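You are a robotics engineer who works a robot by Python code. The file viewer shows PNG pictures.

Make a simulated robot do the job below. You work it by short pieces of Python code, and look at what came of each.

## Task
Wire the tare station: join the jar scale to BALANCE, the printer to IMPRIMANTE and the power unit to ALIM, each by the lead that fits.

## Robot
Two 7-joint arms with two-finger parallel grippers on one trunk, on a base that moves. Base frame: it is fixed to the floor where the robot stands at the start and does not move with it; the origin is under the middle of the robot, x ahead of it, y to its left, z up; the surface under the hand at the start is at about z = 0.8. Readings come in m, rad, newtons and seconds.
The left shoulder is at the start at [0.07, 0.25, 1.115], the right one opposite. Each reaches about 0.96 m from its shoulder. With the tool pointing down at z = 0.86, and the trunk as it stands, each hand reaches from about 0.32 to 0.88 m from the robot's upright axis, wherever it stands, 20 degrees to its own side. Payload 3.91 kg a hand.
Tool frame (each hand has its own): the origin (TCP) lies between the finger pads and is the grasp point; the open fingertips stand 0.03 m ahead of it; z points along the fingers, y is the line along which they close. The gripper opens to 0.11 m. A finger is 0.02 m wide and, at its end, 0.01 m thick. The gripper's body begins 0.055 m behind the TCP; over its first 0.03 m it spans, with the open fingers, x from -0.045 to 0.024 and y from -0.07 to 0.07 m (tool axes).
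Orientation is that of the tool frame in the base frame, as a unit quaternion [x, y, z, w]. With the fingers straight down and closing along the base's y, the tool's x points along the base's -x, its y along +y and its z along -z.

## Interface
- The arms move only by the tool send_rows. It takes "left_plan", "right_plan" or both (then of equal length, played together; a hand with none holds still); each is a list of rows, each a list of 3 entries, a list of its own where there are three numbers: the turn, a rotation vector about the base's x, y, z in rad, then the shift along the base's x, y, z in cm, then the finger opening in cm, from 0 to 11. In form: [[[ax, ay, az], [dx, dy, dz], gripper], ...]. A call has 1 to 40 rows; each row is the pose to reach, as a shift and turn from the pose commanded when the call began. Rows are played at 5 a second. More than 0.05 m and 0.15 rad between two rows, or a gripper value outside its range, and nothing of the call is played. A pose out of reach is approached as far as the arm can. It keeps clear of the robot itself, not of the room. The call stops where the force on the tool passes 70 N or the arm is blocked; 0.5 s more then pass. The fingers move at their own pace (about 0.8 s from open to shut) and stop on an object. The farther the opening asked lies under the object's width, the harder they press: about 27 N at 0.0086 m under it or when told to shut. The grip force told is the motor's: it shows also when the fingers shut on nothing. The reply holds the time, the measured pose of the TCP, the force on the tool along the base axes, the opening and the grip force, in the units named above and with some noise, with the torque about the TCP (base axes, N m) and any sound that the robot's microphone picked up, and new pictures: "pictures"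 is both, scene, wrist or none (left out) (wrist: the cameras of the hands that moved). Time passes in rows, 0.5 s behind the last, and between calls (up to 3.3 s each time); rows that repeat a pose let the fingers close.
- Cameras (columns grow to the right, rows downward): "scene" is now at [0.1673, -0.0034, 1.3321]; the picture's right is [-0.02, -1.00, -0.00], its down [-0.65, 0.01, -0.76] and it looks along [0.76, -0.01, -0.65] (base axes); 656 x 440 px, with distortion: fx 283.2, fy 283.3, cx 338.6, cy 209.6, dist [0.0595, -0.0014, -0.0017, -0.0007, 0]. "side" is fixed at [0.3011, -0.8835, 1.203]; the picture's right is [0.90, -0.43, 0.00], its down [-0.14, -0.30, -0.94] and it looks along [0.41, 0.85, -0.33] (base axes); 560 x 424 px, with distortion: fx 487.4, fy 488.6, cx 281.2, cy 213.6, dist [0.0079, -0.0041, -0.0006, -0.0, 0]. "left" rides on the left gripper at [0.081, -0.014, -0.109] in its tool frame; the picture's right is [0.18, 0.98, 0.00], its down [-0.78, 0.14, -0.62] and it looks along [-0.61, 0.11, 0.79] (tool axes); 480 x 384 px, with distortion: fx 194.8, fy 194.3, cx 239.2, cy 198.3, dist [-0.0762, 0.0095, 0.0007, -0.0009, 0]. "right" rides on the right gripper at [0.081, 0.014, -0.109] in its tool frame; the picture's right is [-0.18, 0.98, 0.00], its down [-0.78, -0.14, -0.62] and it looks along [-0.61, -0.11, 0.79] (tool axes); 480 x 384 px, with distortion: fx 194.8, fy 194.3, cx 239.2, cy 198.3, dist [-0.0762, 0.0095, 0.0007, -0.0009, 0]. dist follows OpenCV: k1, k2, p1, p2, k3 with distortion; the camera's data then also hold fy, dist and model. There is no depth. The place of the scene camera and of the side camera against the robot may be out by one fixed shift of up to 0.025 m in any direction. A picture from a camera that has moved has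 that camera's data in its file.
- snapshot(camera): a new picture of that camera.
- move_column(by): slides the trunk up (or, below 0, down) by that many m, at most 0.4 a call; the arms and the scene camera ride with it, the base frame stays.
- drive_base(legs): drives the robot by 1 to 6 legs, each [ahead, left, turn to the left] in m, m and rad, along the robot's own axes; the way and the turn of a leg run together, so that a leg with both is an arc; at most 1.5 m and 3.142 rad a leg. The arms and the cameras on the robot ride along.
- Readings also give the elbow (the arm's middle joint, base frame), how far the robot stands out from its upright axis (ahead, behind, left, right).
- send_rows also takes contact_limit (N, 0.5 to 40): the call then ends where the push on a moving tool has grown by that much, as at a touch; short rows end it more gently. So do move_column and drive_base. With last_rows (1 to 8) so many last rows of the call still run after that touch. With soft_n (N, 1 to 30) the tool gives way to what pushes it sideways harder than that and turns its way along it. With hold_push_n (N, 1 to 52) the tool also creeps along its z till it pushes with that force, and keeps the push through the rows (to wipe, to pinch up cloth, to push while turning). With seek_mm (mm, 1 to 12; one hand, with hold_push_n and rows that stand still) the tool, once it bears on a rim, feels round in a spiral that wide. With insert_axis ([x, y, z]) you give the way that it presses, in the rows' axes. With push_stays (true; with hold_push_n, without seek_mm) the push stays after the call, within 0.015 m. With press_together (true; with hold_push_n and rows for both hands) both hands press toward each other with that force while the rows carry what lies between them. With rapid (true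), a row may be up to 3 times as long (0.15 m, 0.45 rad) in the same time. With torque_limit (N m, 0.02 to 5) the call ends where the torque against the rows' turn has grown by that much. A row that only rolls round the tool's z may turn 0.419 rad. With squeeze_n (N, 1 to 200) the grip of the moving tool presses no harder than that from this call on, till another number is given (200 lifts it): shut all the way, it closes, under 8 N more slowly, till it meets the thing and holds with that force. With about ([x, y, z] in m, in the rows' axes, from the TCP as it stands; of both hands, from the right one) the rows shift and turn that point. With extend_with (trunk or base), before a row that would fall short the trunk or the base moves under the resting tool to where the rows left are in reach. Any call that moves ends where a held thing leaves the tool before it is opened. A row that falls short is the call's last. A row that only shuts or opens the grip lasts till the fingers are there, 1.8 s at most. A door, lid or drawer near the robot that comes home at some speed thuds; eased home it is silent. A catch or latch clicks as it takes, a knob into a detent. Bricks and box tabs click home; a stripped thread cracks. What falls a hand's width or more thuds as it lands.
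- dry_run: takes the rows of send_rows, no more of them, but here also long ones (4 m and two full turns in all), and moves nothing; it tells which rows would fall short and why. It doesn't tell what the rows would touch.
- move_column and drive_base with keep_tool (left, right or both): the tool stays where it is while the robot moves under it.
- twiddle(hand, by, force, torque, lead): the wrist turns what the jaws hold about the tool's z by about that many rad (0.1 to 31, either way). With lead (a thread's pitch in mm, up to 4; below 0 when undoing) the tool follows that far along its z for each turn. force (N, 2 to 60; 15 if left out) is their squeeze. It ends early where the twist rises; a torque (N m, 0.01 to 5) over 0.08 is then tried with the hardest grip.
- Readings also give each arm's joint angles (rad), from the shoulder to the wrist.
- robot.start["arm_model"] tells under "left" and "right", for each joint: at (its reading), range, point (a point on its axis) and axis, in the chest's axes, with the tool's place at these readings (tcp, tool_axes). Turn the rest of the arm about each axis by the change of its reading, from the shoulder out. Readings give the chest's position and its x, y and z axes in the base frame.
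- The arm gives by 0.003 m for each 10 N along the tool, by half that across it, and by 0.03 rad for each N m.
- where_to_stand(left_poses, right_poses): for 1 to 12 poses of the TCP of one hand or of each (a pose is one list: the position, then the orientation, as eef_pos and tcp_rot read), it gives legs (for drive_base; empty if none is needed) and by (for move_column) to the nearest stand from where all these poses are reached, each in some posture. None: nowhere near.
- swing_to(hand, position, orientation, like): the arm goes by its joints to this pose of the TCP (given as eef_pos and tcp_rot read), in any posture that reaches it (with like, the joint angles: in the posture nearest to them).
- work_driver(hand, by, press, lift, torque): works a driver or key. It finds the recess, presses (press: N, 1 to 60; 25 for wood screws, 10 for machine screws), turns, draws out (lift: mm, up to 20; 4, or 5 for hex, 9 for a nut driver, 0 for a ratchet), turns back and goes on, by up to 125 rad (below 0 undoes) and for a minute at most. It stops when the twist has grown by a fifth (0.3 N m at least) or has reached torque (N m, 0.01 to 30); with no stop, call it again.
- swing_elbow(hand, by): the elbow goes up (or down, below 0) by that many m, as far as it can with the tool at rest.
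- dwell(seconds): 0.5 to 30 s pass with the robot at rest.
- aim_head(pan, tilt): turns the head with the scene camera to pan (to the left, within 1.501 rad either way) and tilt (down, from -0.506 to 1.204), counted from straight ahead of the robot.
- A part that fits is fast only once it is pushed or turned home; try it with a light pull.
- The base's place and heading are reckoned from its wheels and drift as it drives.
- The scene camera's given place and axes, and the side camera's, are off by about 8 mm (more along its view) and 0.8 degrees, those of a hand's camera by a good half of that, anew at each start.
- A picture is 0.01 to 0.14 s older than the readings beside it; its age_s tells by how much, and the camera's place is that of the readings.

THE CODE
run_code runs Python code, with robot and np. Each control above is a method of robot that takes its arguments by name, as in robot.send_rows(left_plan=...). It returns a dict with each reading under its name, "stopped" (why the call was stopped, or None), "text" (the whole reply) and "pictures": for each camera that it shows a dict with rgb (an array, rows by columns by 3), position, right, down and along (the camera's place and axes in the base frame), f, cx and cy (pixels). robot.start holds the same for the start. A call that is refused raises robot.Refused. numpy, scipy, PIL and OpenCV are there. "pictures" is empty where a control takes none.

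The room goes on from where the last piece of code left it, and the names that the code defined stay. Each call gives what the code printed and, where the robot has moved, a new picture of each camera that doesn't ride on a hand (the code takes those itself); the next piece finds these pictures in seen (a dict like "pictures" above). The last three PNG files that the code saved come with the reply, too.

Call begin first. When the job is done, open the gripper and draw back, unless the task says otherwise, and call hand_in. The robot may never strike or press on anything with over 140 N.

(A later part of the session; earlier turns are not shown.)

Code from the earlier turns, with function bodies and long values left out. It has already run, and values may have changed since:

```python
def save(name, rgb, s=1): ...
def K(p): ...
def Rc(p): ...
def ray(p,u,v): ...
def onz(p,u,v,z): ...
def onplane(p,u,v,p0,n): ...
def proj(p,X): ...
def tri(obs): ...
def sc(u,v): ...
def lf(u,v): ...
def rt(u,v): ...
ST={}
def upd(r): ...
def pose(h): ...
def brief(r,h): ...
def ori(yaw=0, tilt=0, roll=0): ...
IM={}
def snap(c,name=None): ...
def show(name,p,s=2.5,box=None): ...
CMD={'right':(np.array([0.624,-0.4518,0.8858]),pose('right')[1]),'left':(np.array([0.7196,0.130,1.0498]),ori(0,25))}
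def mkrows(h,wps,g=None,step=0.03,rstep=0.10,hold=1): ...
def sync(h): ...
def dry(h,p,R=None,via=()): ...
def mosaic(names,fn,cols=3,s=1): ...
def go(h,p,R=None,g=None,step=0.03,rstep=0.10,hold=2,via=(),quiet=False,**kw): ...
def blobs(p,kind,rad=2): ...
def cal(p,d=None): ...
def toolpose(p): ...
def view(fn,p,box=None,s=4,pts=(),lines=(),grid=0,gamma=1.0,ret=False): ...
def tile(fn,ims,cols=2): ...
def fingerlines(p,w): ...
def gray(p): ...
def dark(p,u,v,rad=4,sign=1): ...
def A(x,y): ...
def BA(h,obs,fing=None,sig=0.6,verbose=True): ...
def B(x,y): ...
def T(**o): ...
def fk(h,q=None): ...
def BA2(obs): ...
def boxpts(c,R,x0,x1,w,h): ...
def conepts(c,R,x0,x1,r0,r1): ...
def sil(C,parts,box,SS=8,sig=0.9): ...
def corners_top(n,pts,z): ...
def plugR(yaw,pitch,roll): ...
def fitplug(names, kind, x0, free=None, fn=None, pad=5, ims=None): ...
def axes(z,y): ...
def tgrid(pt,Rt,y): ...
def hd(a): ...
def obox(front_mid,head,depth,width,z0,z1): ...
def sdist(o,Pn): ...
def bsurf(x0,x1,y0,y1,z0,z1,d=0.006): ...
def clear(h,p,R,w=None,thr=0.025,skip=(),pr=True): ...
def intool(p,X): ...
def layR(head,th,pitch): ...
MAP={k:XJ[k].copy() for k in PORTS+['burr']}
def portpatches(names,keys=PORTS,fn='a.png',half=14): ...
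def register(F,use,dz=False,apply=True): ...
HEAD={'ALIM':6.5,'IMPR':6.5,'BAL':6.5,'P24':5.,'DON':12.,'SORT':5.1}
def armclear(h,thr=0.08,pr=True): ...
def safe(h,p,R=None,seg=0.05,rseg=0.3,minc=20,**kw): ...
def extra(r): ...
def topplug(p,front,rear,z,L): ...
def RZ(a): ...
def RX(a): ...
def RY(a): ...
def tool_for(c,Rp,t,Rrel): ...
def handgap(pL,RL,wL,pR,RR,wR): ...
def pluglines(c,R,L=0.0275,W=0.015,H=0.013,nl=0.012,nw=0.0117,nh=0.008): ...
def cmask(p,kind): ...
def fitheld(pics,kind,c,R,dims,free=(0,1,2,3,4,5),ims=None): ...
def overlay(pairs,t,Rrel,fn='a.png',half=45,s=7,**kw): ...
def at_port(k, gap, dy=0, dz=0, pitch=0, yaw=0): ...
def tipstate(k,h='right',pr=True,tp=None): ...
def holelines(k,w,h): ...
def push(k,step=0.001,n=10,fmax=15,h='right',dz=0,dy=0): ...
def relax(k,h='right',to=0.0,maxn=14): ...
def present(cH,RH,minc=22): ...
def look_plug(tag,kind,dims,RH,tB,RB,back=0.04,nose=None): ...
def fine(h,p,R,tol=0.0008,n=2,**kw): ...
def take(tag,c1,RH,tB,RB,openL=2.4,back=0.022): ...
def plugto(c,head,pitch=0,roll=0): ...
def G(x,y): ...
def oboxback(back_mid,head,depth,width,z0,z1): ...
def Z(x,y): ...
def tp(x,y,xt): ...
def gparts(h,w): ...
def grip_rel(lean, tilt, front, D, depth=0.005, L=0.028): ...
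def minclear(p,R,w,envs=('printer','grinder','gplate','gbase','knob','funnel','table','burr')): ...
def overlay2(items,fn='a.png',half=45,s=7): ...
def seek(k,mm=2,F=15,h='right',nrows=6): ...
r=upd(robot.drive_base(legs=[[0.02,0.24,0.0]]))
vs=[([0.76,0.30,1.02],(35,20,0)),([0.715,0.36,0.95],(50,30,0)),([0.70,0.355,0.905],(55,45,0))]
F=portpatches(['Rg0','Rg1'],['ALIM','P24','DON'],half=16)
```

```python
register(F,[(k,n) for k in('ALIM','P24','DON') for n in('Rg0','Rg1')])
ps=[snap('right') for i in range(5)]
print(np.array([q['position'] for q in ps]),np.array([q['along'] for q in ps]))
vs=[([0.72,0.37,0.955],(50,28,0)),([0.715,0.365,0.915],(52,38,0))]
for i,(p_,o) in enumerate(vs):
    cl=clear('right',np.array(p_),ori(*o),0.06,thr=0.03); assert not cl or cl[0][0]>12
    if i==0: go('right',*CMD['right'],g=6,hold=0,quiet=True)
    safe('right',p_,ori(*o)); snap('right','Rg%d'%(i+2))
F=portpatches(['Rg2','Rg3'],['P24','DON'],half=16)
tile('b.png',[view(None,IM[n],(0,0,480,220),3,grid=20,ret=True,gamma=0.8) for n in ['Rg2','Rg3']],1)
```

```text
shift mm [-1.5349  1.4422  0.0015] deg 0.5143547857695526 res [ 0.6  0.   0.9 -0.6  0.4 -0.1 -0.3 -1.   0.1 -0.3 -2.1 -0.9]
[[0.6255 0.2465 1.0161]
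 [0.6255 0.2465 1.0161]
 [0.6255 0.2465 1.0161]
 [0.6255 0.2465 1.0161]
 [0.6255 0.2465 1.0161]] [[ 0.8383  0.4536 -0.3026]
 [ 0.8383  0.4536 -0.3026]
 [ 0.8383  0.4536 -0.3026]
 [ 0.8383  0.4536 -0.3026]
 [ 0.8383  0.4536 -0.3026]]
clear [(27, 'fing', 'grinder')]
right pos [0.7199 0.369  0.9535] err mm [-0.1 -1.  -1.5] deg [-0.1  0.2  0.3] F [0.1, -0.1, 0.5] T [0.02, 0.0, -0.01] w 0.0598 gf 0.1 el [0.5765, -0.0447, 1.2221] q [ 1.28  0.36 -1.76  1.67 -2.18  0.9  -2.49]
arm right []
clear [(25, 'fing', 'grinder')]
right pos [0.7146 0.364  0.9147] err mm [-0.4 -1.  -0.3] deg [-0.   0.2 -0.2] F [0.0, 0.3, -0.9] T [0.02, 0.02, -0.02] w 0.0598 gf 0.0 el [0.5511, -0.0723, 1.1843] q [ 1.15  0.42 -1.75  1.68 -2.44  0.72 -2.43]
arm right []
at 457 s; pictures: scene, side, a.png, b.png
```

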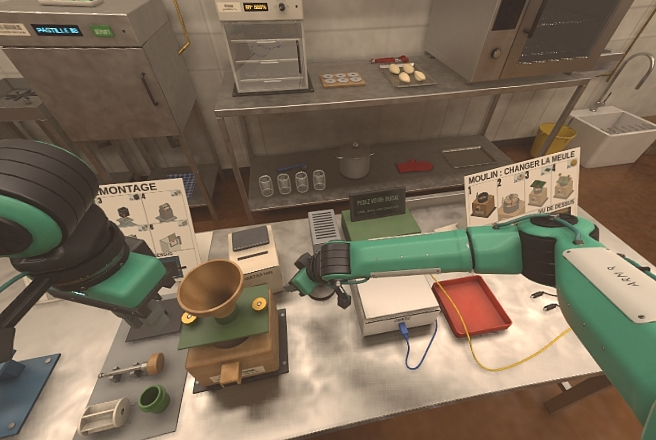

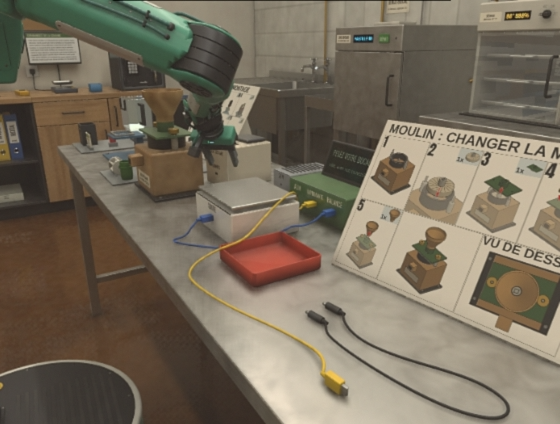

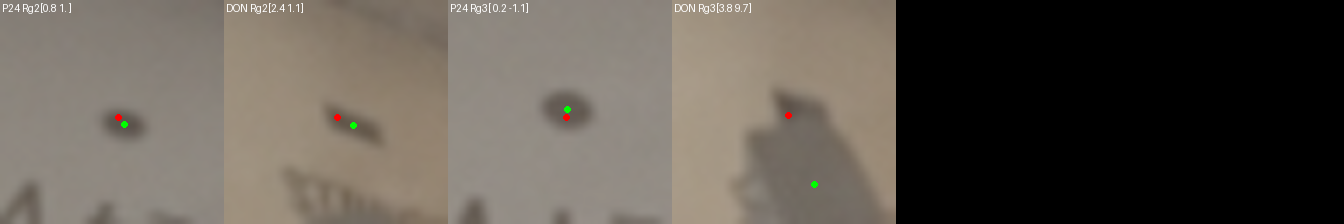

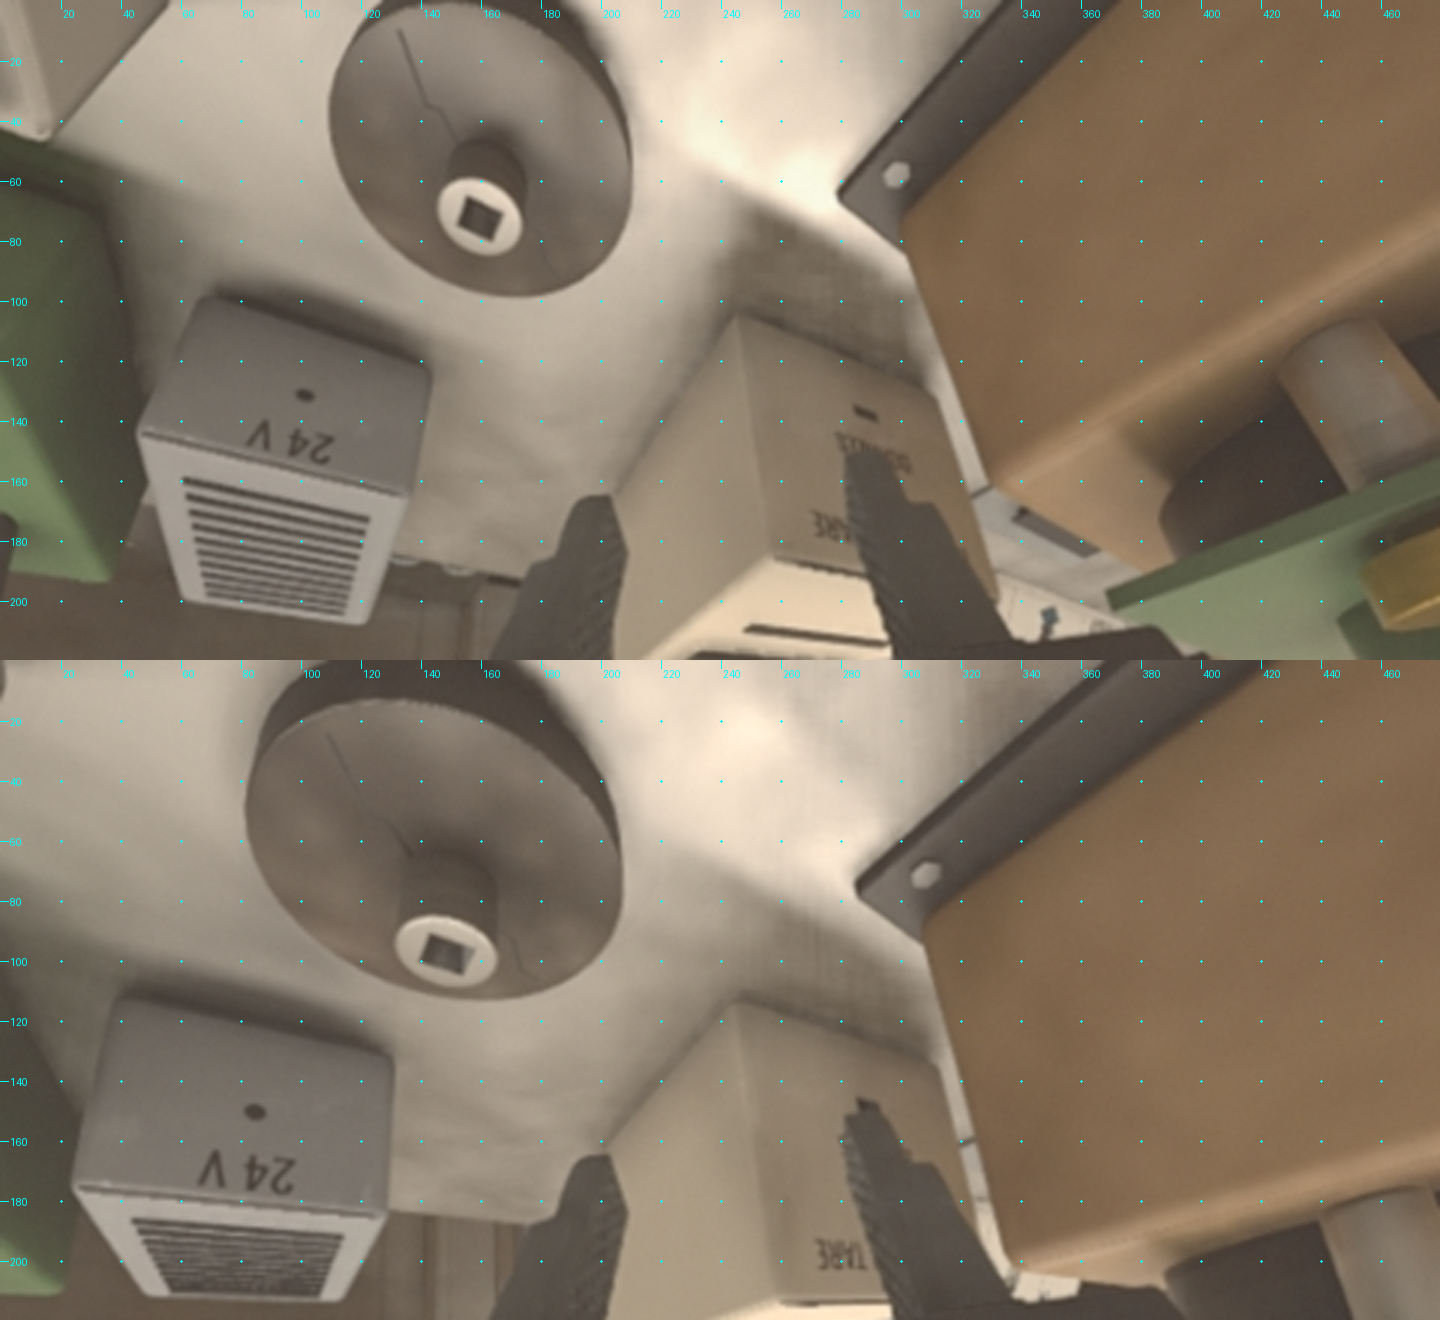

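```python
F.update(portpatches(['Rg0','Rg1'],['DON','P24','ALIM'],half=16,fn='/tmp/x.png'))
for n in('Rg0','Rg1','Rg2'): print(n,onz(cal(IM[n]),*F[('DON',n)],0.8402),(RZ(HEAD['DON']).inv().apply(onplane(cal(IM[n]),*F[('DON',n)],MAP['DON'],hd(HEAD['DON']))-MAP['DON'])*1000).round(1))
loc={}
loc['DON']=T(**{n:F[('DON',n)] for n in('Rg0','Rg1','Rg2')})
loc['P24']=T(**{n:F[('P24',n)] for n in('Rg0','Rg1','Rg2','Rg3')})
loc['screw']=T(Rg0=A(1043,106),Rg1=A(1074,722),Rg2=A(896,175),Rg3=A(926,875))
loc['plate']=T(Rg0=A(992,140),Rg1=A(1007,757),Rg2=A(837,195),Rg3=A(854,889))
loc['burr']=T(Rg0=A(735,202),Rg1=A(679,866),Rg2=A(480,218),Rg3=A(446,954))
loc['prTopFR']=T(Rg0=A(999,418),Rg1=A(975,1139),Rg2=A(774,557),Rg3=A(779,1302))
loc['prBotFR']=T(Rg0=A(915,262),Rg1=A(905,895),Rg2=A(737,313),Rg3=A(738,1000))
loc['prTopFL']=T(Rg0=A(1211,460),Rg1=A(1204,1153))
loc['grTopBR']=T(Rg0=A(1183,298),Rg1=A(1203,1050),Rg2=A(990,482),Rg3=A(1010,1268))
for k,(X,e) in loc.items(): print(k,X,e,'port frame',(RZ(HEAD['DON']).inv().apply(X-MAP['DON'])*1000).round(1))
print(MAP['DON'],MAP['P24'],MAP['burr'],HEAD['DON'])
```

```text
Rg0 [0.7358 0.4759 0.8402] [ 0.  -0.6  0.9]
Rg1 [0.7354 0.4801 0.8402] [-0.   3.1  1. ]
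Rg2 [0.7348 0.4802 0.8402] [0.  4.1 0.4]
DON [0.7342 0.4762 0.8424] [2.1, 0.7, 1.4] port frame [-1.   1.   1.9]
P24 [0.8609 0.2835 0.8386] [1.0, 1.1, 0.7, 0.8] port frame [  78.8 -215.4   -1.9]
screw [0.6709 0.4217 0.8071] [2.3, 1.2, 0.9, 0.9] port frame [-74.9 -37.7 -33.4]
plate [0.6916 0.4162 0.7991] [2.5, 1.4, 1.0, 0.6] port frame [-56.  -47.8 -41.4]
burr [0.7538 0.3128 0.8358] [1.0, 1.0, 0.5, 0.4] port frame [ -18.8 -162.6   -4.7]
prTopFR [0.7502 0.4209 0.9234] [1.5, 1.4, 1.0, 0.8] port frame [  2.1 -56.5  82.9]
prBotFR [0.7514 0.421  0.8022] [3.1, 1.3, 0.7, 1.7] port frame [  3.3 -56.7 -38.3]
prTopFL [0.7215 0.5268 0.9281] [1.7, 1.7] port frame [-1.9 53.2 87.6]
grTopBR [0.6813 0.4361 0.9271] [3.0, 2.0, 1.3, 1.6] port frame [-61.5 -26.1  86.6]
[0.7353 0.4754 0.8405] [0.8582 0.283  0.8403] [0.752  0.311  0.8397] 13.085872866625968
at 457 s; pictures: x.png
```

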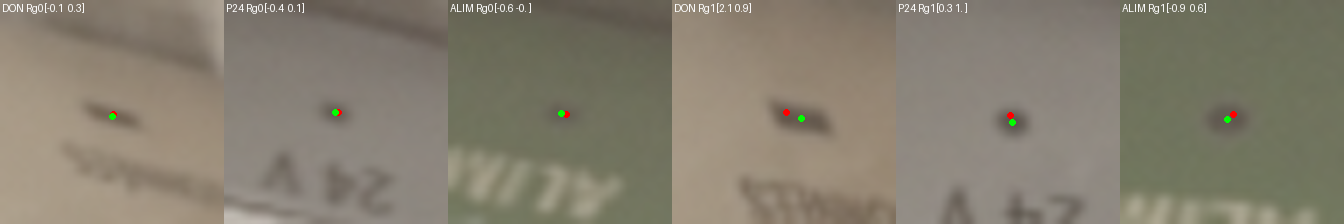

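```python
MAP['DON']=np.array([0.7352,0.4775,0.8402]); HEAD['DON']=12.7
t,Rr=grip_rel(42,0,1,0.026,0.005); HELD=dict(t=t,R=Rr,L=0.028,nl=0.007)
pS,RS=at_port('DON',-0.0025); zS=RS.apply([0,0,1.])
go('right',[0.69,0.30,1.00],ori(40,20),quiet=True)
go('right',[0.68,0.26,1.08],ori(-60,0),g=1.8,quiet=True); armclear('right')
go('right',[0.70,0.28,1.08],ori(-167,0),quiet=True); armclear('right')
dry('right',pS,RS,via=[(pS-0.15*zS,RS)])
for b in(0.15,0.1,0.06,0.03,0.015,0): print(b,end=' '); clear('right',pS-b*zS,RS,0.018,thr=0.015)
safe('right',pS-0.15*zS,RS); safe('right',pS-0.10*zS,RS); snap('right','Rh0'); tipstate('DON')
view('a.png',IM['Rh0'],(60,0,420,240),4,grid=20,gamma=0.8)
```

```text
arm right []
arm right []
every row is in reach
0.15 clear []
0.1 clear []
0.06 clear []
0.03 clear [(7, 'rail', 'printer')]
0.015 clear [(6, 'rail', 'printer'), (8, 'rail', 'grinder'), (9, 'hous', 'printer')]
0 clear [(5, 'rail', 'grinder'), (6, 'motor', 'grinder'), (6, 'rail', 'printer'), (7, 'hous', 'printer'), (10, 'hous', 'grinder')]
right pos [0.7317 0.3564 0.9694] err mm [ 0.5 -0.2 -0.9] deg [0.2 0.4 0.2] F [-0.5, -0.3, -0.7] T [0.02, -0.01, -0.01] w 0.0184 gf 0.0 el [0.5147, -0.0487, 1.1052] q [ 0.9   0.36 -1.12  1.4  -1.61  1.18  0.57]
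arm right []
right pos [0.722  0.3905 0.9325] err mm [-1.8  1.3 -0.6] deg [-0.   0.2  0.2] F [0.2, 0.8, 0.2] T [-0.05, 0.02, 0.04] w 0.0184 gf 0.1 el [0.5121, -0.0216, 1.0901] q [ 0.86  0.29 -1.15  1.34 -1.66  1.12  0.55]
arm right []
tip rel port mm [  0.9 -65.1  73.6] rpy [0.  0.2 0.2] F port axes [0.4 0.7 0.2]
at 472 s; pictures: scene, side, a.png
```

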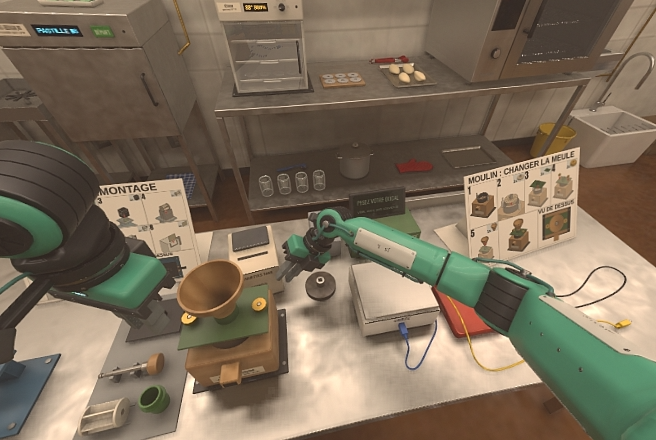

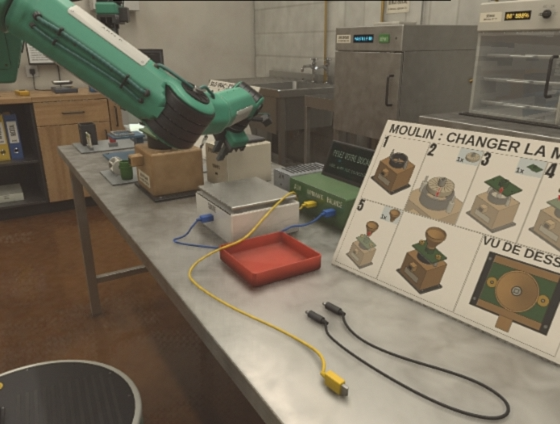

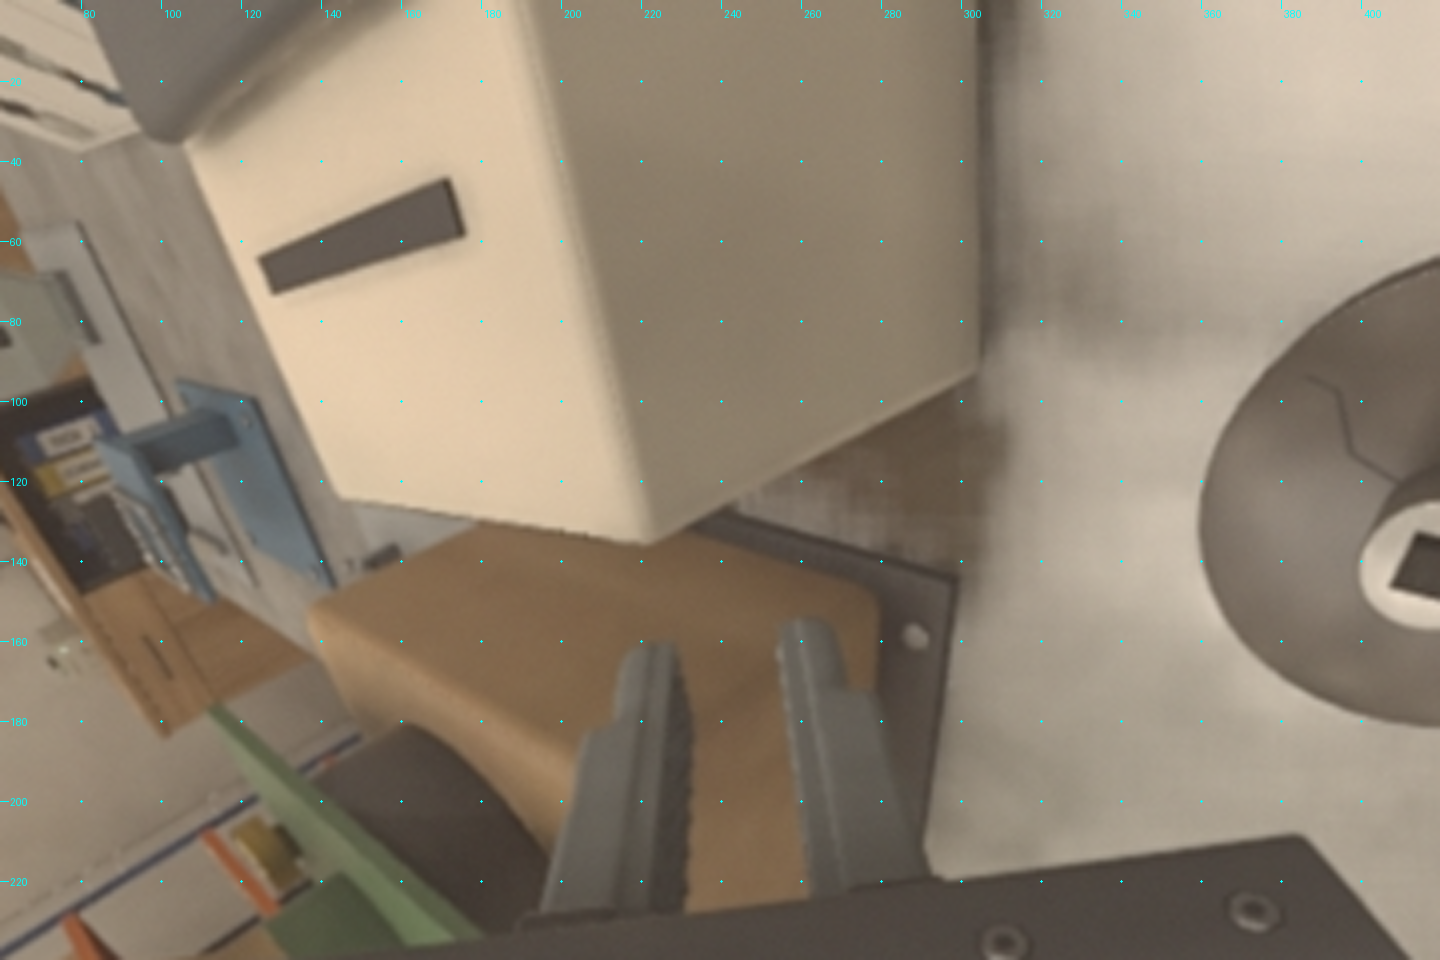

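```python
a=hd(HEAD['DON'])
r=go('right',pS-0.05*zS,RS,step=0.01,contact_limit=3); snap('right','Rh1'); armclear('right')
fine('right',pS-0.04*zS,RS)
r=go('right',pS,RS,step=0.003,contact_limit=3); tipstate('DON'); armclear('right'); snap('right','Rh2')
if not r['stopped']:
    r=go('right',pS-0.012*a,RS,step=0.001,contact_limit=2.5); tipstate('DON'); print(r['right_wrist_torque'])
    go('right',pS,RS,step=0.003,quiet=True)
    r=go('right',pS+0.014*a,RS,step=0.001,contact_limit=2.5); tipstate('DON'); snap('right','Rh3')
    go('right',pS,RS,step=0.003)
tile('a.png',[view(None,IM[n],(60,0,420,240),3,grid=20,gamma=0.8,ret=True) for n in('Rh1','Rh2')],1)
```

```text
right pos [0.7163 0.4231 0.8947] err mm [-0.2  1.3 -1.2] deg [-0.   0.2  0.2] F [-0.2, -0.2, 0.6] T [0.0, -0.02, 0.0] w 0.0184 gf 0.1 el [0.5091, 0.014, 1.0778] q [ 0.84  0.2  -1.18  1.23 -1.68  1.06  0.52]
arm right []
right fine err [-0.2 -0.2 -0.2] [ 0.  -0.4  0.1] F [0.9, -0.3, -0.9]
right pos [0.7102 0.4531 0.8574] err mm [ 1.1 -1.4 -1.4] deg [ 0.  -0.4  0.1] F [-0.4, 0.3, -0.4] T [0.01, 0.01, -0.04] w 0.0184 gf 0.2 el [0.5021, 0.0478, 1.0677] q [ 0.81  0.12 -1.21  1.12 -1.71  1.    0.47]
tip rel port mm [ 3.3 -1.6 -1.2] rpy [-0.1 -0.3  0.1] F port axes [-0.3  0.4 -0.4]
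arm right [(71, 'fore2', 'printer'), (80, 'fore2', 'gplate')]
RESYNC stopped in row 7 (right hand): the force on the tool changed by as much as was asked; the commanded pose now lies on the row's line, as far along as the tool got [ 0.0083  0.0006 -0.0001] [ 0.0001 -0.0043  0.0021]
right pos [0.7057 0.4524 0.8587] err mm [ 8.3  0.6 -0.1] deg [ 0.  -0.2  0.1] F [0.1, -0.2, 0.4] T [0.04, 0.02, 0.02] w 0.0184 gf 0.1 el [0.5014, 0.0422, 1.0659] q [ 0.8   0.13 -1.21  1.14 -1.71  1.    0.48]
  >> stopped in row 7 (right hand): the force on the tool changed by as much as was asked; the commanded pose now lies on the row's line, as far along as the tool got
tip rel port mm [-1.3 -1.2  0. ] rpy [-0.1 -0.2  0.1] F port axes [ 0.1 -0.2  0.4]
[0.04, 0.02, 0.02]
RESYNC stopped in row 8 (right hand): the force on the tool changed by as much as was asked; the commanded pose now lies on the row's line, as far along as the tool got [-0.0079 -0.0024 -0.0006] [-0.0029 -0.001  -0.0073]
right pos [0.7149 0.4552 0.8582] err mm [-7.9 -2.4 -0.6] deg [-0.2 -0.1 -0.4] F [-0.4, 0.6, 0.4] T [-0.03, 0.0, -0.04] w 0.0184 gf 0.1 el [0.5036, 0.0478, 1.0705] q [ 0.82  0.11 -1.2   1.1  -1.7   1.    0.47]
  >> stopped in row 8 (right hand): the force on the tool changed by as much as was asked; the commanded pose now lies on the row's line, as far along as the tool got
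tip rel port mm [ 8.4 -0.9 -0.6] rpy [-0.2 -0.  -0.4] F port axes [-0.3  0.7  0.4]
right pos [0.7076 0.4569 0.8595] err mm [-1.5  2.4  0.7] deg [-0.1 -0.   0.1] F [-0.4, -0.2, 0.1] T [0.01, 0.02, 0.02] w 0.0184 gf 0.0 el [0.5033, 0.0431, 1.0692] q [ 0.81  0.12 -1.21  1.12 -1.71  1.01  0.48]
at 487 s; pictures: scene, side, a.png
```

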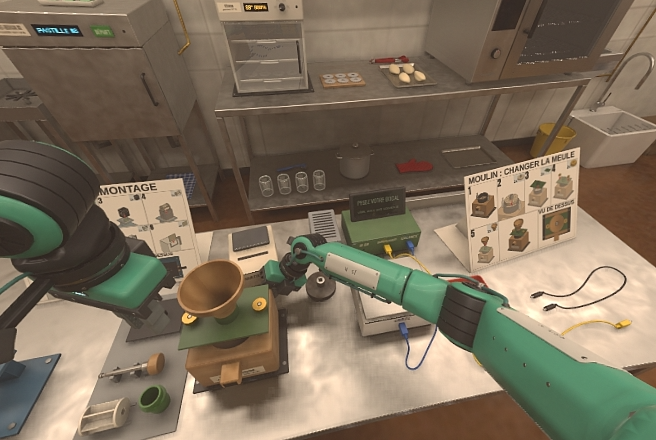

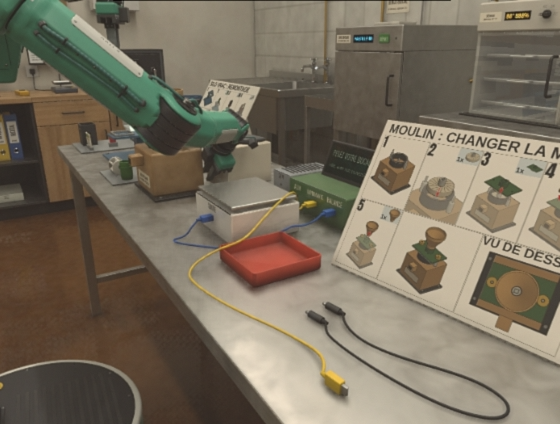

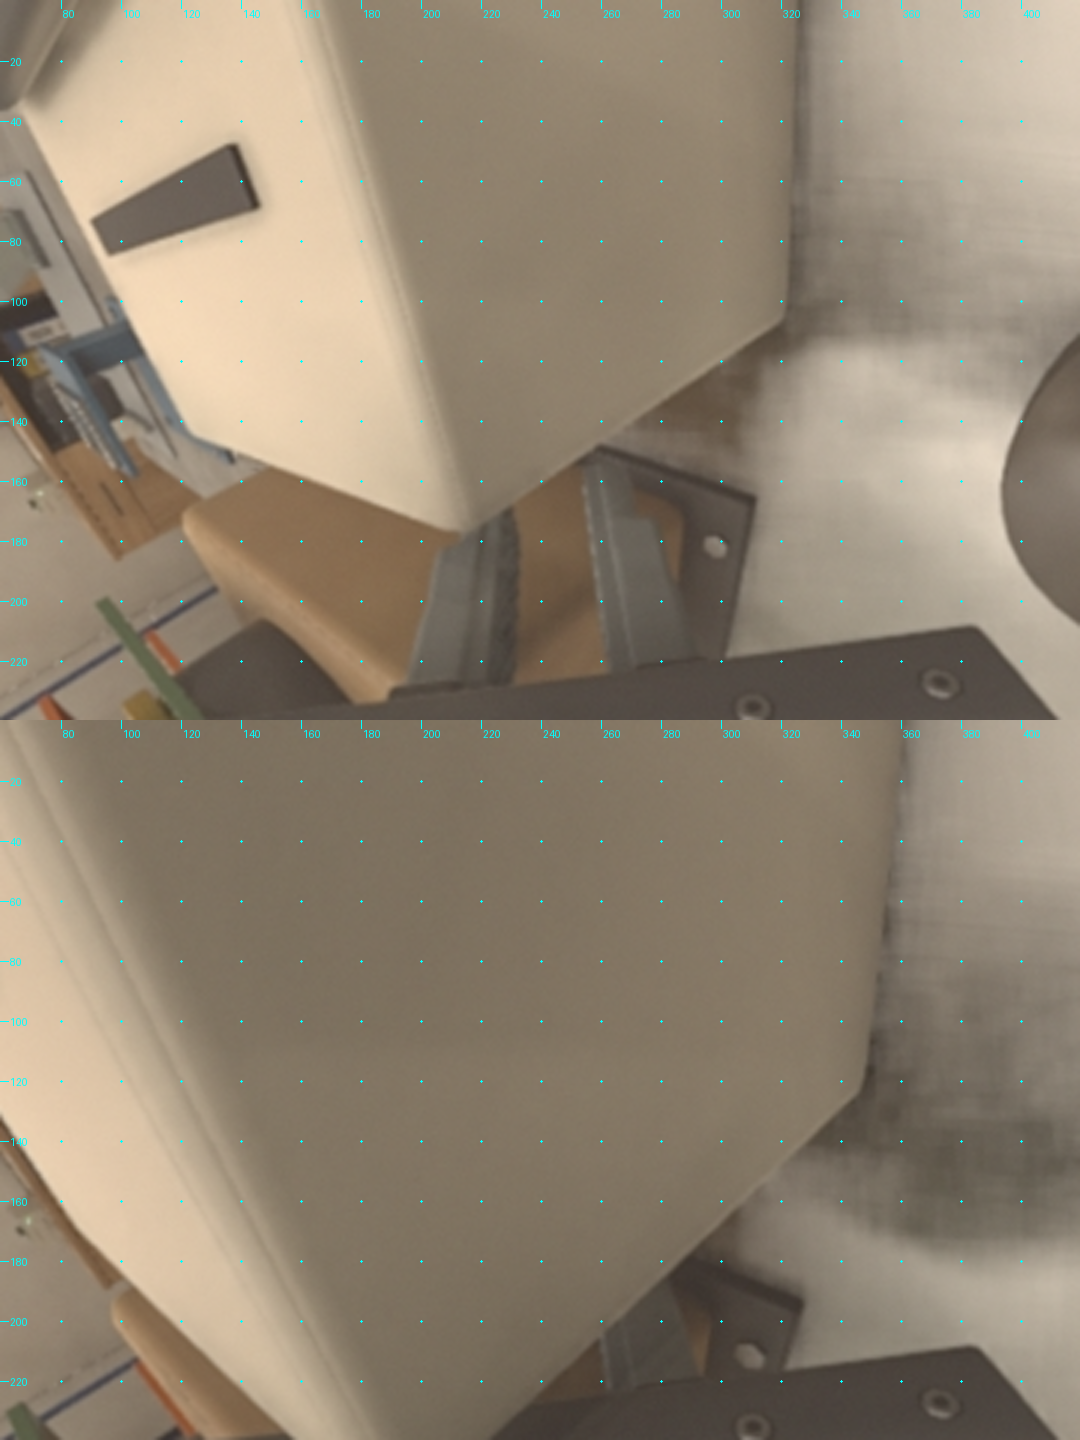

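```python
go('right',pS+0.001*a,RS,quiet=True,hold=2)
r=go('right',pS+0.001*a-0.03*zS,RS,step=0.004,contact_limit=4); assert not r['stopped']
go('right',pS-0.10*zS,RS,step=0.015,quiet=True)
lat=RZ(HEAD['DON']).apply([0,1.,0])
pq,_=at_port('DON',-0.058,dy=-0.095,dz=0.03)
clear('right',pq,RS,0.018); clear('right',pq+0.017*lat,RS,0.018)
go('right',pS-0.10*zS-0.035*lat,RS,step=0.015,quiet=True)
fine('right',pq,RS,step=0.015); armclear('right')
r=go('right',pq+0.028*lat,RS,step=0.001,contact_limit=2.5); tipstate('DON')
pt,Rt=pose('right'); w=ST['right_width']
cs=np.array([pt+Rt.apply([x,sg*(w/2+0.01),0.03]) for x in(-.01,.01) for sg in(1,-1)])
cp=RZ(HEAD['DON']).inv().apply(cs-MAP['DON'])*1000; print(cp.round(1))
go('right',pq,RS,step=0.01,quiet=True)
```

```text
right pos [0.7134 0.4364 0.8821] err mm [-1.1  1.3  1. ] deg [-0.1  0.1  0.1] F [-0.3, 0.1, -0.4] T [-0.02, -0.04, -0.02] w 0.0184 gf 0.0 el [0.5072, 0.0255, 1.0739] q [ 0.83  0.17 -1.2   1.19 -1.7   1.04  0.51]
clear [(15, 'fing', 'printer')]
clear [(-2, 'fing', 'printer')]
right fine err [ 1.6 -0.4 -1.9] [0.3 0.  0.1] F [-0.3, 0.3, -0.2]
arm right []
RESYNC stopped in row 17 (right hand): the force on the tool changed by as much as was asked; the commanded pose now lies on the row's line, as far along as the tool got [ 0.0043 -0.0129 -0.0004] [0.0056 0.0027 0.0023]
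right pos [0.7823 0.3884 0.8884] err mm [  4.3 -12.9  -0.4] deg [0.3 0.2 0.1] F [-0.1, -0.1, -0.3] T [0.0, 0.02, 0.0] w 0.0184 gf 0.1 el [0.5284, 0.0298, 1.0983] q [ 0.9   0.16 -1.14  0.98 -1.57  1.12  0.3 ]
  >> stopped in row 17 (right hand): the force on the tool changed by as much as was asked; the commanded pose now lies on the row's line, as far along as the tool got
tip rel port mm [ 59.3 -80.4  29.7] rpy [0.3 0.1 0.1] F port axes [-0.1 -0.1 -0.3]
[[ 16.3 -91.3  13.1]
 [ 16.3 -62.9  39. ]
 [ 36.3 -91.2  13.1]
 [ 36.3 -62.9  38.9]]
at 501 s; pictures: scene, side
```

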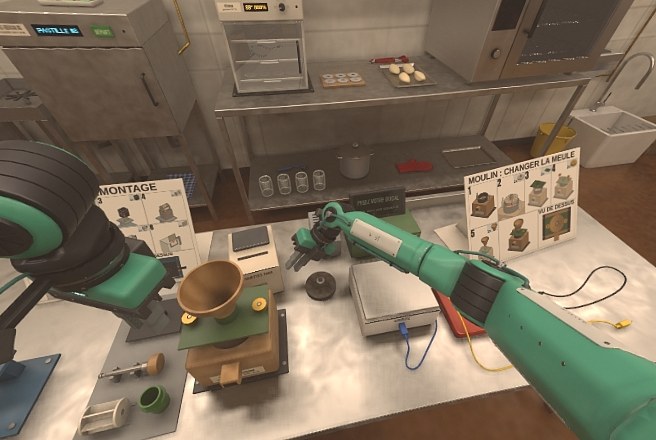

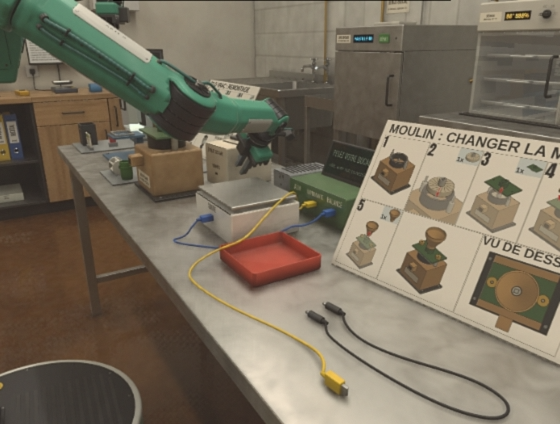

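```python
MAP['DON']=MAP['DON']-0.0015*lat
def H4(x,y): return (60+(x+.5)/4-.5,(y+.5)/4-.5)
p=IM['Rh0']; LM={}
LMpix={'screw':dark(p,*H4(916,636),4,-1),'plate':H4(957,579),'slotA':H4(448,178),'slotB':H4(466,235),'slotC':H4(273,294),'slotD':H4(258,258),'botFR':H4(978,370)}
LMz={'screw':0.808,'plate':0.804,'slotA':0.9275,'slotB':0.9275,'slotC':0.9275,'slotD':0.9275,'botFR':0.801}
for k,uv in LMpix.items():
    LM[k]=RZ(HEAD['DON']).inv().apply(onz(cal(p),*uv,LMz[k])-MAP['DON']); print(k,(LM[k]*1000).round(1))
go('right',CMD['right'][0]+[-0.02,-0.04,0.12],RS,quiet=True); armclear('right')
go('right',[0.60,0.12,1.16],ori(-170,0),g=3.0); armclear('right')
go('left',[0.52,0.50,1.22],ori(-40,0),g=1.5)
r=upd(robot.drive_base(legs=[[0.0,-0.61,0.0]])); extra(r); sync('left'); sync('right'); print(ST['robot x, y, heading'],pose('left')[0],pose('right')[0],ST['right_elbow'])
```

```text
screw [-80.6 -42.1 -32.2]
plate [-60.5 -54.1 -36.2]
slotA [ 54.8 -42.3  87.3]
slotB [ 47.4 -42.4  87.3]
slotC [47.4 38.4 87.3]
slotD [54.5 38.3 87.3]
botFR [ -2.5 -58.9 -39.2]
arm right []
right pos [0.6007 0.122  1.1589] err mm [ 0.7  2.  -1.1] deg [-0.2 -0.  -0.2] F [-0.3, -0.1, 0.8] T [-0.01, 0.01, 0.03] w 0.0304 gf 0.0 el [0.4769, -0.2207, 1.2719] q [ 1.29  0.87 -1.21  2.18 -1.64  1.79  1.12]
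arm right []
left pos [0.5201 0.4983 1.2204] err mm [ 0.1 -1.7  0.4] deg [0.  0.  0.4] F [-0.2, -0.3, 0.4] T [-0.01, -0.01, 0.0] w 0.0153 gf 0.2 el [0.4658, 0.8662, 1.3936] q [ 1.77  0.87 -1.54  2.37  1.79 -1.6   0.8 ]
[0.1478, -0.2986, 0.042] [ 0.5272 -0.1089  1.2198] [ 0.6179 -0.486   1.1594] [0.502, -0.8254, 1.2712]
at 511 s; pictures: scene, side
```

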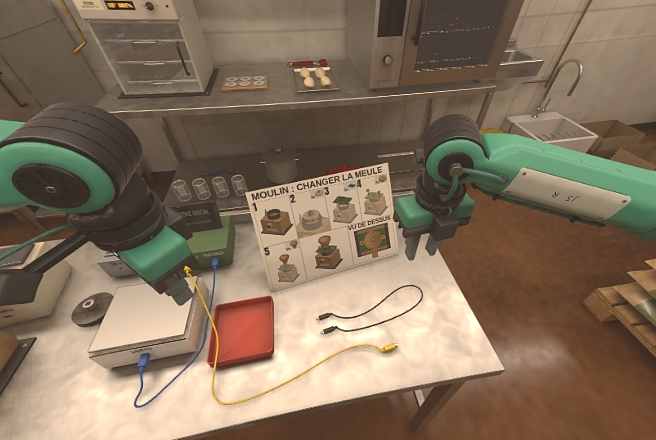

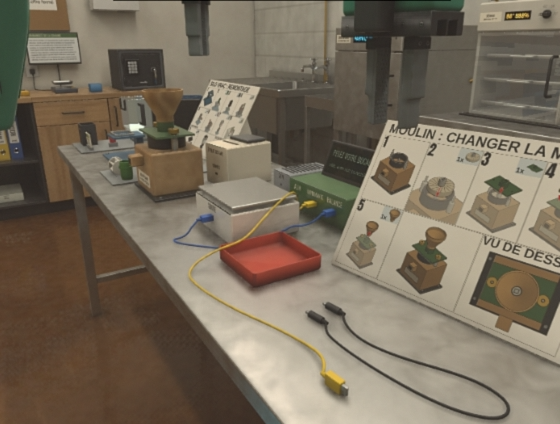

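```python
go('right',[0.58,-0.74,1.14],ori(-180,0)); 
c=np.array([0.577,-0.462,0.815]); hg=-77
Rg=ori(hg,0); pg=np.array([c[0],c[1],0.833])+0.0255*hd(hg); clear('left',pg,Rg,0.015)
dry('left',pg,Rg)
safe('left',pg+[0,0,0.15],Rg,seg=0.15); 
safe('left',pg+[0,0,0.03],Rg,seg=0.06)
p=snap('left','t22'); view('a.png',p,(170,70,310,200),7,grid=10)
```

```text
right pos [ 0.5795 -0.74    1.139 ] err mm [-0.5  0.  -1. ] deg [-0.1  0.2  0.1] F [0.9, -0.1, -0.1] T [0.0, 0.01, 0.0] w 0.0304 gf 0.1 el [0.2628, -0.938, 1.3375] q [ 1.11  1.56 -1.13  2.15 -1.59  1.56  0.64]
clear [(3, 'fing', 'table')]
every row is in reach
left pos [ 0.5804 -0.4866  0.9822] err mm [-2.3  0.2 -0.8] deg [-0.1 -0.1 -0. ] F [0.8, -0.8, 0.3] T [-0.01, 0.03, 0.04] w 0.0153 gf 0.1 el [0.5923, -0.1246, 1.2614] q [ 1.36 -0.19 -1.82  1.46  1.38 -1.34  0.32]
arm left []
left pos [ 0.582  -0.485   0.8631] err mm [-0.7  1.8  0.1] deg [-0.1 -0.1 -0. ] F [-0.7, -0.5, -0.6] T [-0.01, -0.02, -0.03] w 0.0153 gf 0.0 el [0.5643, -0.1408, 1.1937] q [ 1.18 -0.23 -1.95  1.27  1.27 -1.2   0.25]
arm left []
at 521 s; pictures: scene, side, a.png
```

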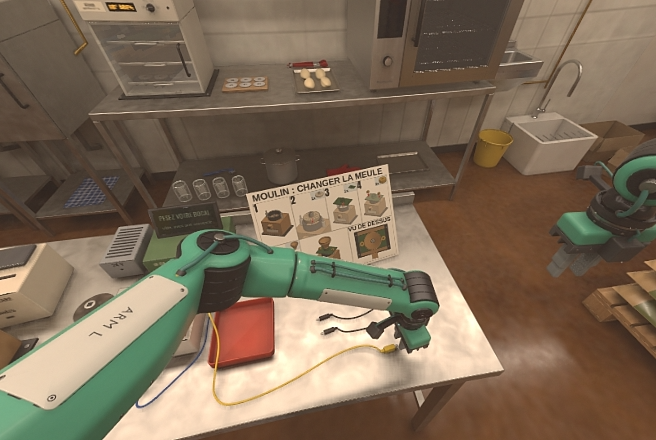

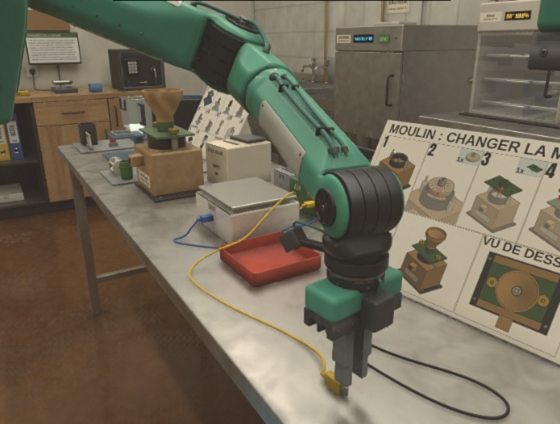

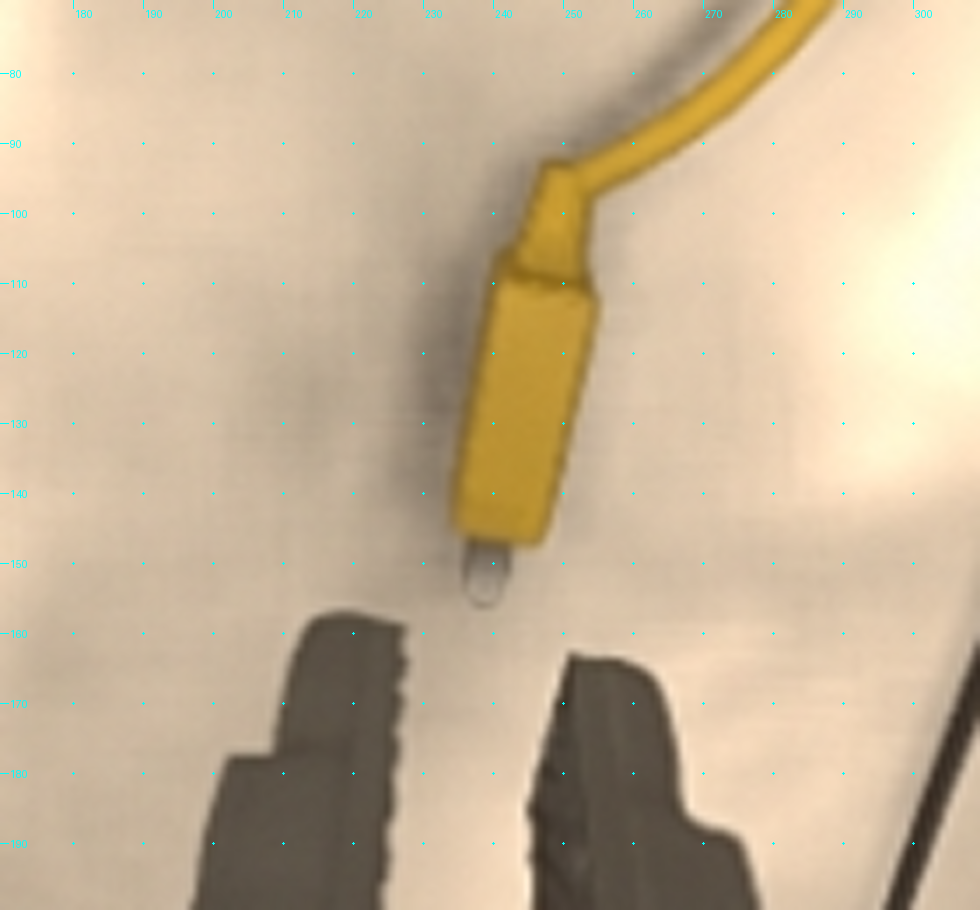

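```python
p=IM['t22']; c,hg=topplug(p,(240.5,147),(248,111),0.8175,0.028); f=onz(cal(p),240.5,147,0.8175)
Rg=ori(hg,0); pg=f-[0,0,0.00875]-Rg.apply([0.0112,0,0.025])
fine('left',pg+[0,0,0.012],Rg,n=1)
fine('left',pg,Rg,step=0.004,n=1)
p=snap('left','t23'); view('a.png',p,(190,90,290,200),8,grid=10)
```

```text
len 0.027188519338045145
centre [ 0.5766 -0.4615  0.8175] head -76.6888226834294
left fine err [ 0.1 -0.9 -0. ] [0.  0.  0.2] F [-0.7, 0.5, 0.1]
left fine err [ 0.9 -0.2 -0. ] [0.  0.  0.2] F [-0.3, -1.0, -0.1]
at 525 s; pictures: scene, side, a.png
```

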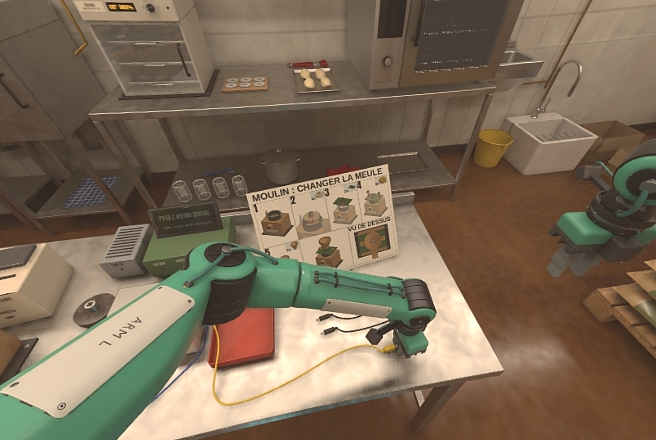

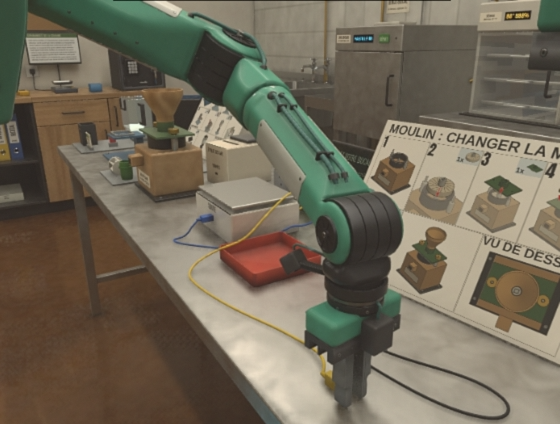

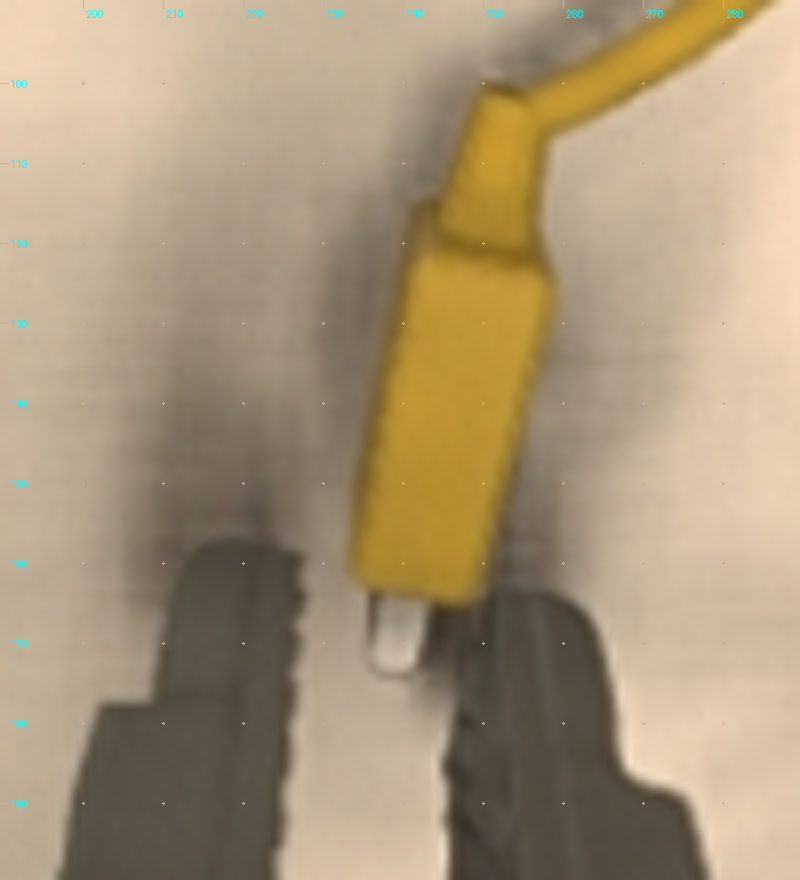

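```python
p=IM['t23']; f=onz(cal(p),241,164.3,0.8175); it=intool(p,f-[0,0,0.00875]); print((it*1000).round(1))
pg=f-[0,0,0.00875]-Rg.apply([0.0116,0,0.025])
fine('left',pg,Rg,n=1)
r=go('left',pg,Rg,g=0.0,hold=2)
p=snap('left','t24')
assert r['left_width']<0.006
go('left',pg+[0.0,0.01,0.06],Rg,step=0.015,hold=1)
p2=snap('left','t25')
tile('a.png',[view(None,q,(190,90,290,200),6,grid=10,ret=True) for q in(p,p2)])
pt,Rt=toolpose(IM['t24']); cP=f-0.014*hd(hg)-[0,0,0.00875]; RP=RZ(hg)*RX(90)
tA=Rt.inv().apply(cP-pt); print(tA*1000); tA[1]=0; RA=Rt.inv()*RP; print(np.degrees(RA.as_rotvec()))
tB,RB=grip_rel(42,0,1,0.0248,0.0055)
for rho in(24,15):
    cH=np.array([0.60,-0.29,0.97]); RH=RX(rho)
    pA,RAt=tool_for(cH,RH,tA,RA); pB,RBt=tool_for(cH,RH,tB,RB); zB=RBt.apply([0,0,1.])
    print(rho); dry('left',pA,RAt); dry('right',pB,RBt,via=[(pB-0.11*zB,RBt)]); clear('left',pA,RAt,0.004); clear('right',pB,RBt,0.03); handgap(pA,RAt,0.004,pB,RBt,0.03)
```

```text
[14.4  0.4 25. ]
left fine err [ 0.7 -0.1  0.1] [ 0.1  0.1 -0.2] F [-0.2, 0.6, 0.0]
left pos [ 0.5841 -0.4841  0.8338] err mm [ 0.7 -0.   0. ] deg [ 0.1  0.1 -0.2] F [-0.6, 0.2, 0.3] T [-0.02, 0.0, 0.0] w 0.0034 gf 27.0 el [0.5572, -0.1451, 1.1749] q [ 1.13 -0.24 -1.96  1.2   1.25 -1.18  0.21]
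left pos [ 0.583  -0.4739  0.8938] err mm [-0.4  0.2  0. ] deg [-0.   0.2  0. ] F [-0.2, 0.4, 0.1] T [-0.02, -0.01, 0.0] w 0.0034 gf 27.4 el [0.5732, -0.1216, 1.2088] q [ 1.23 -0.19 -1.91  1.36  1.29 -1.25  0.27]
[28.4148 -0.0269 24.9438]
[  -0.181  -127.0247  127.4923]
24
every row is in reach
right hand would fall short: row 5, 6, 7, 8, 9, 10, 11 (row 5: the arm would meet the other arm; short by 0.022 m and 0.07 rad; the last pose is in reach with the trunk moved by -0.25 m; with extend_with the robot looks for a place from which the rows are in reach)
clear []
clear []
hands [(18, 'fing', 'fing')]
15
every row is in reach
right hand would fall short: row 5, 6, 7, 8, 9, 10, 11 (row 5: the arm would meet the other arm; short by 0.028 m and 0.087 rad; the last pose is in reach with the trunk moved by -0.25 m; with extend_with the robot looks for a place from which the rows are in reach)
clear []
clear []
hands [(18, 'fing', 'fing')]
at 530 s; pictures: scene, side, a.png
```

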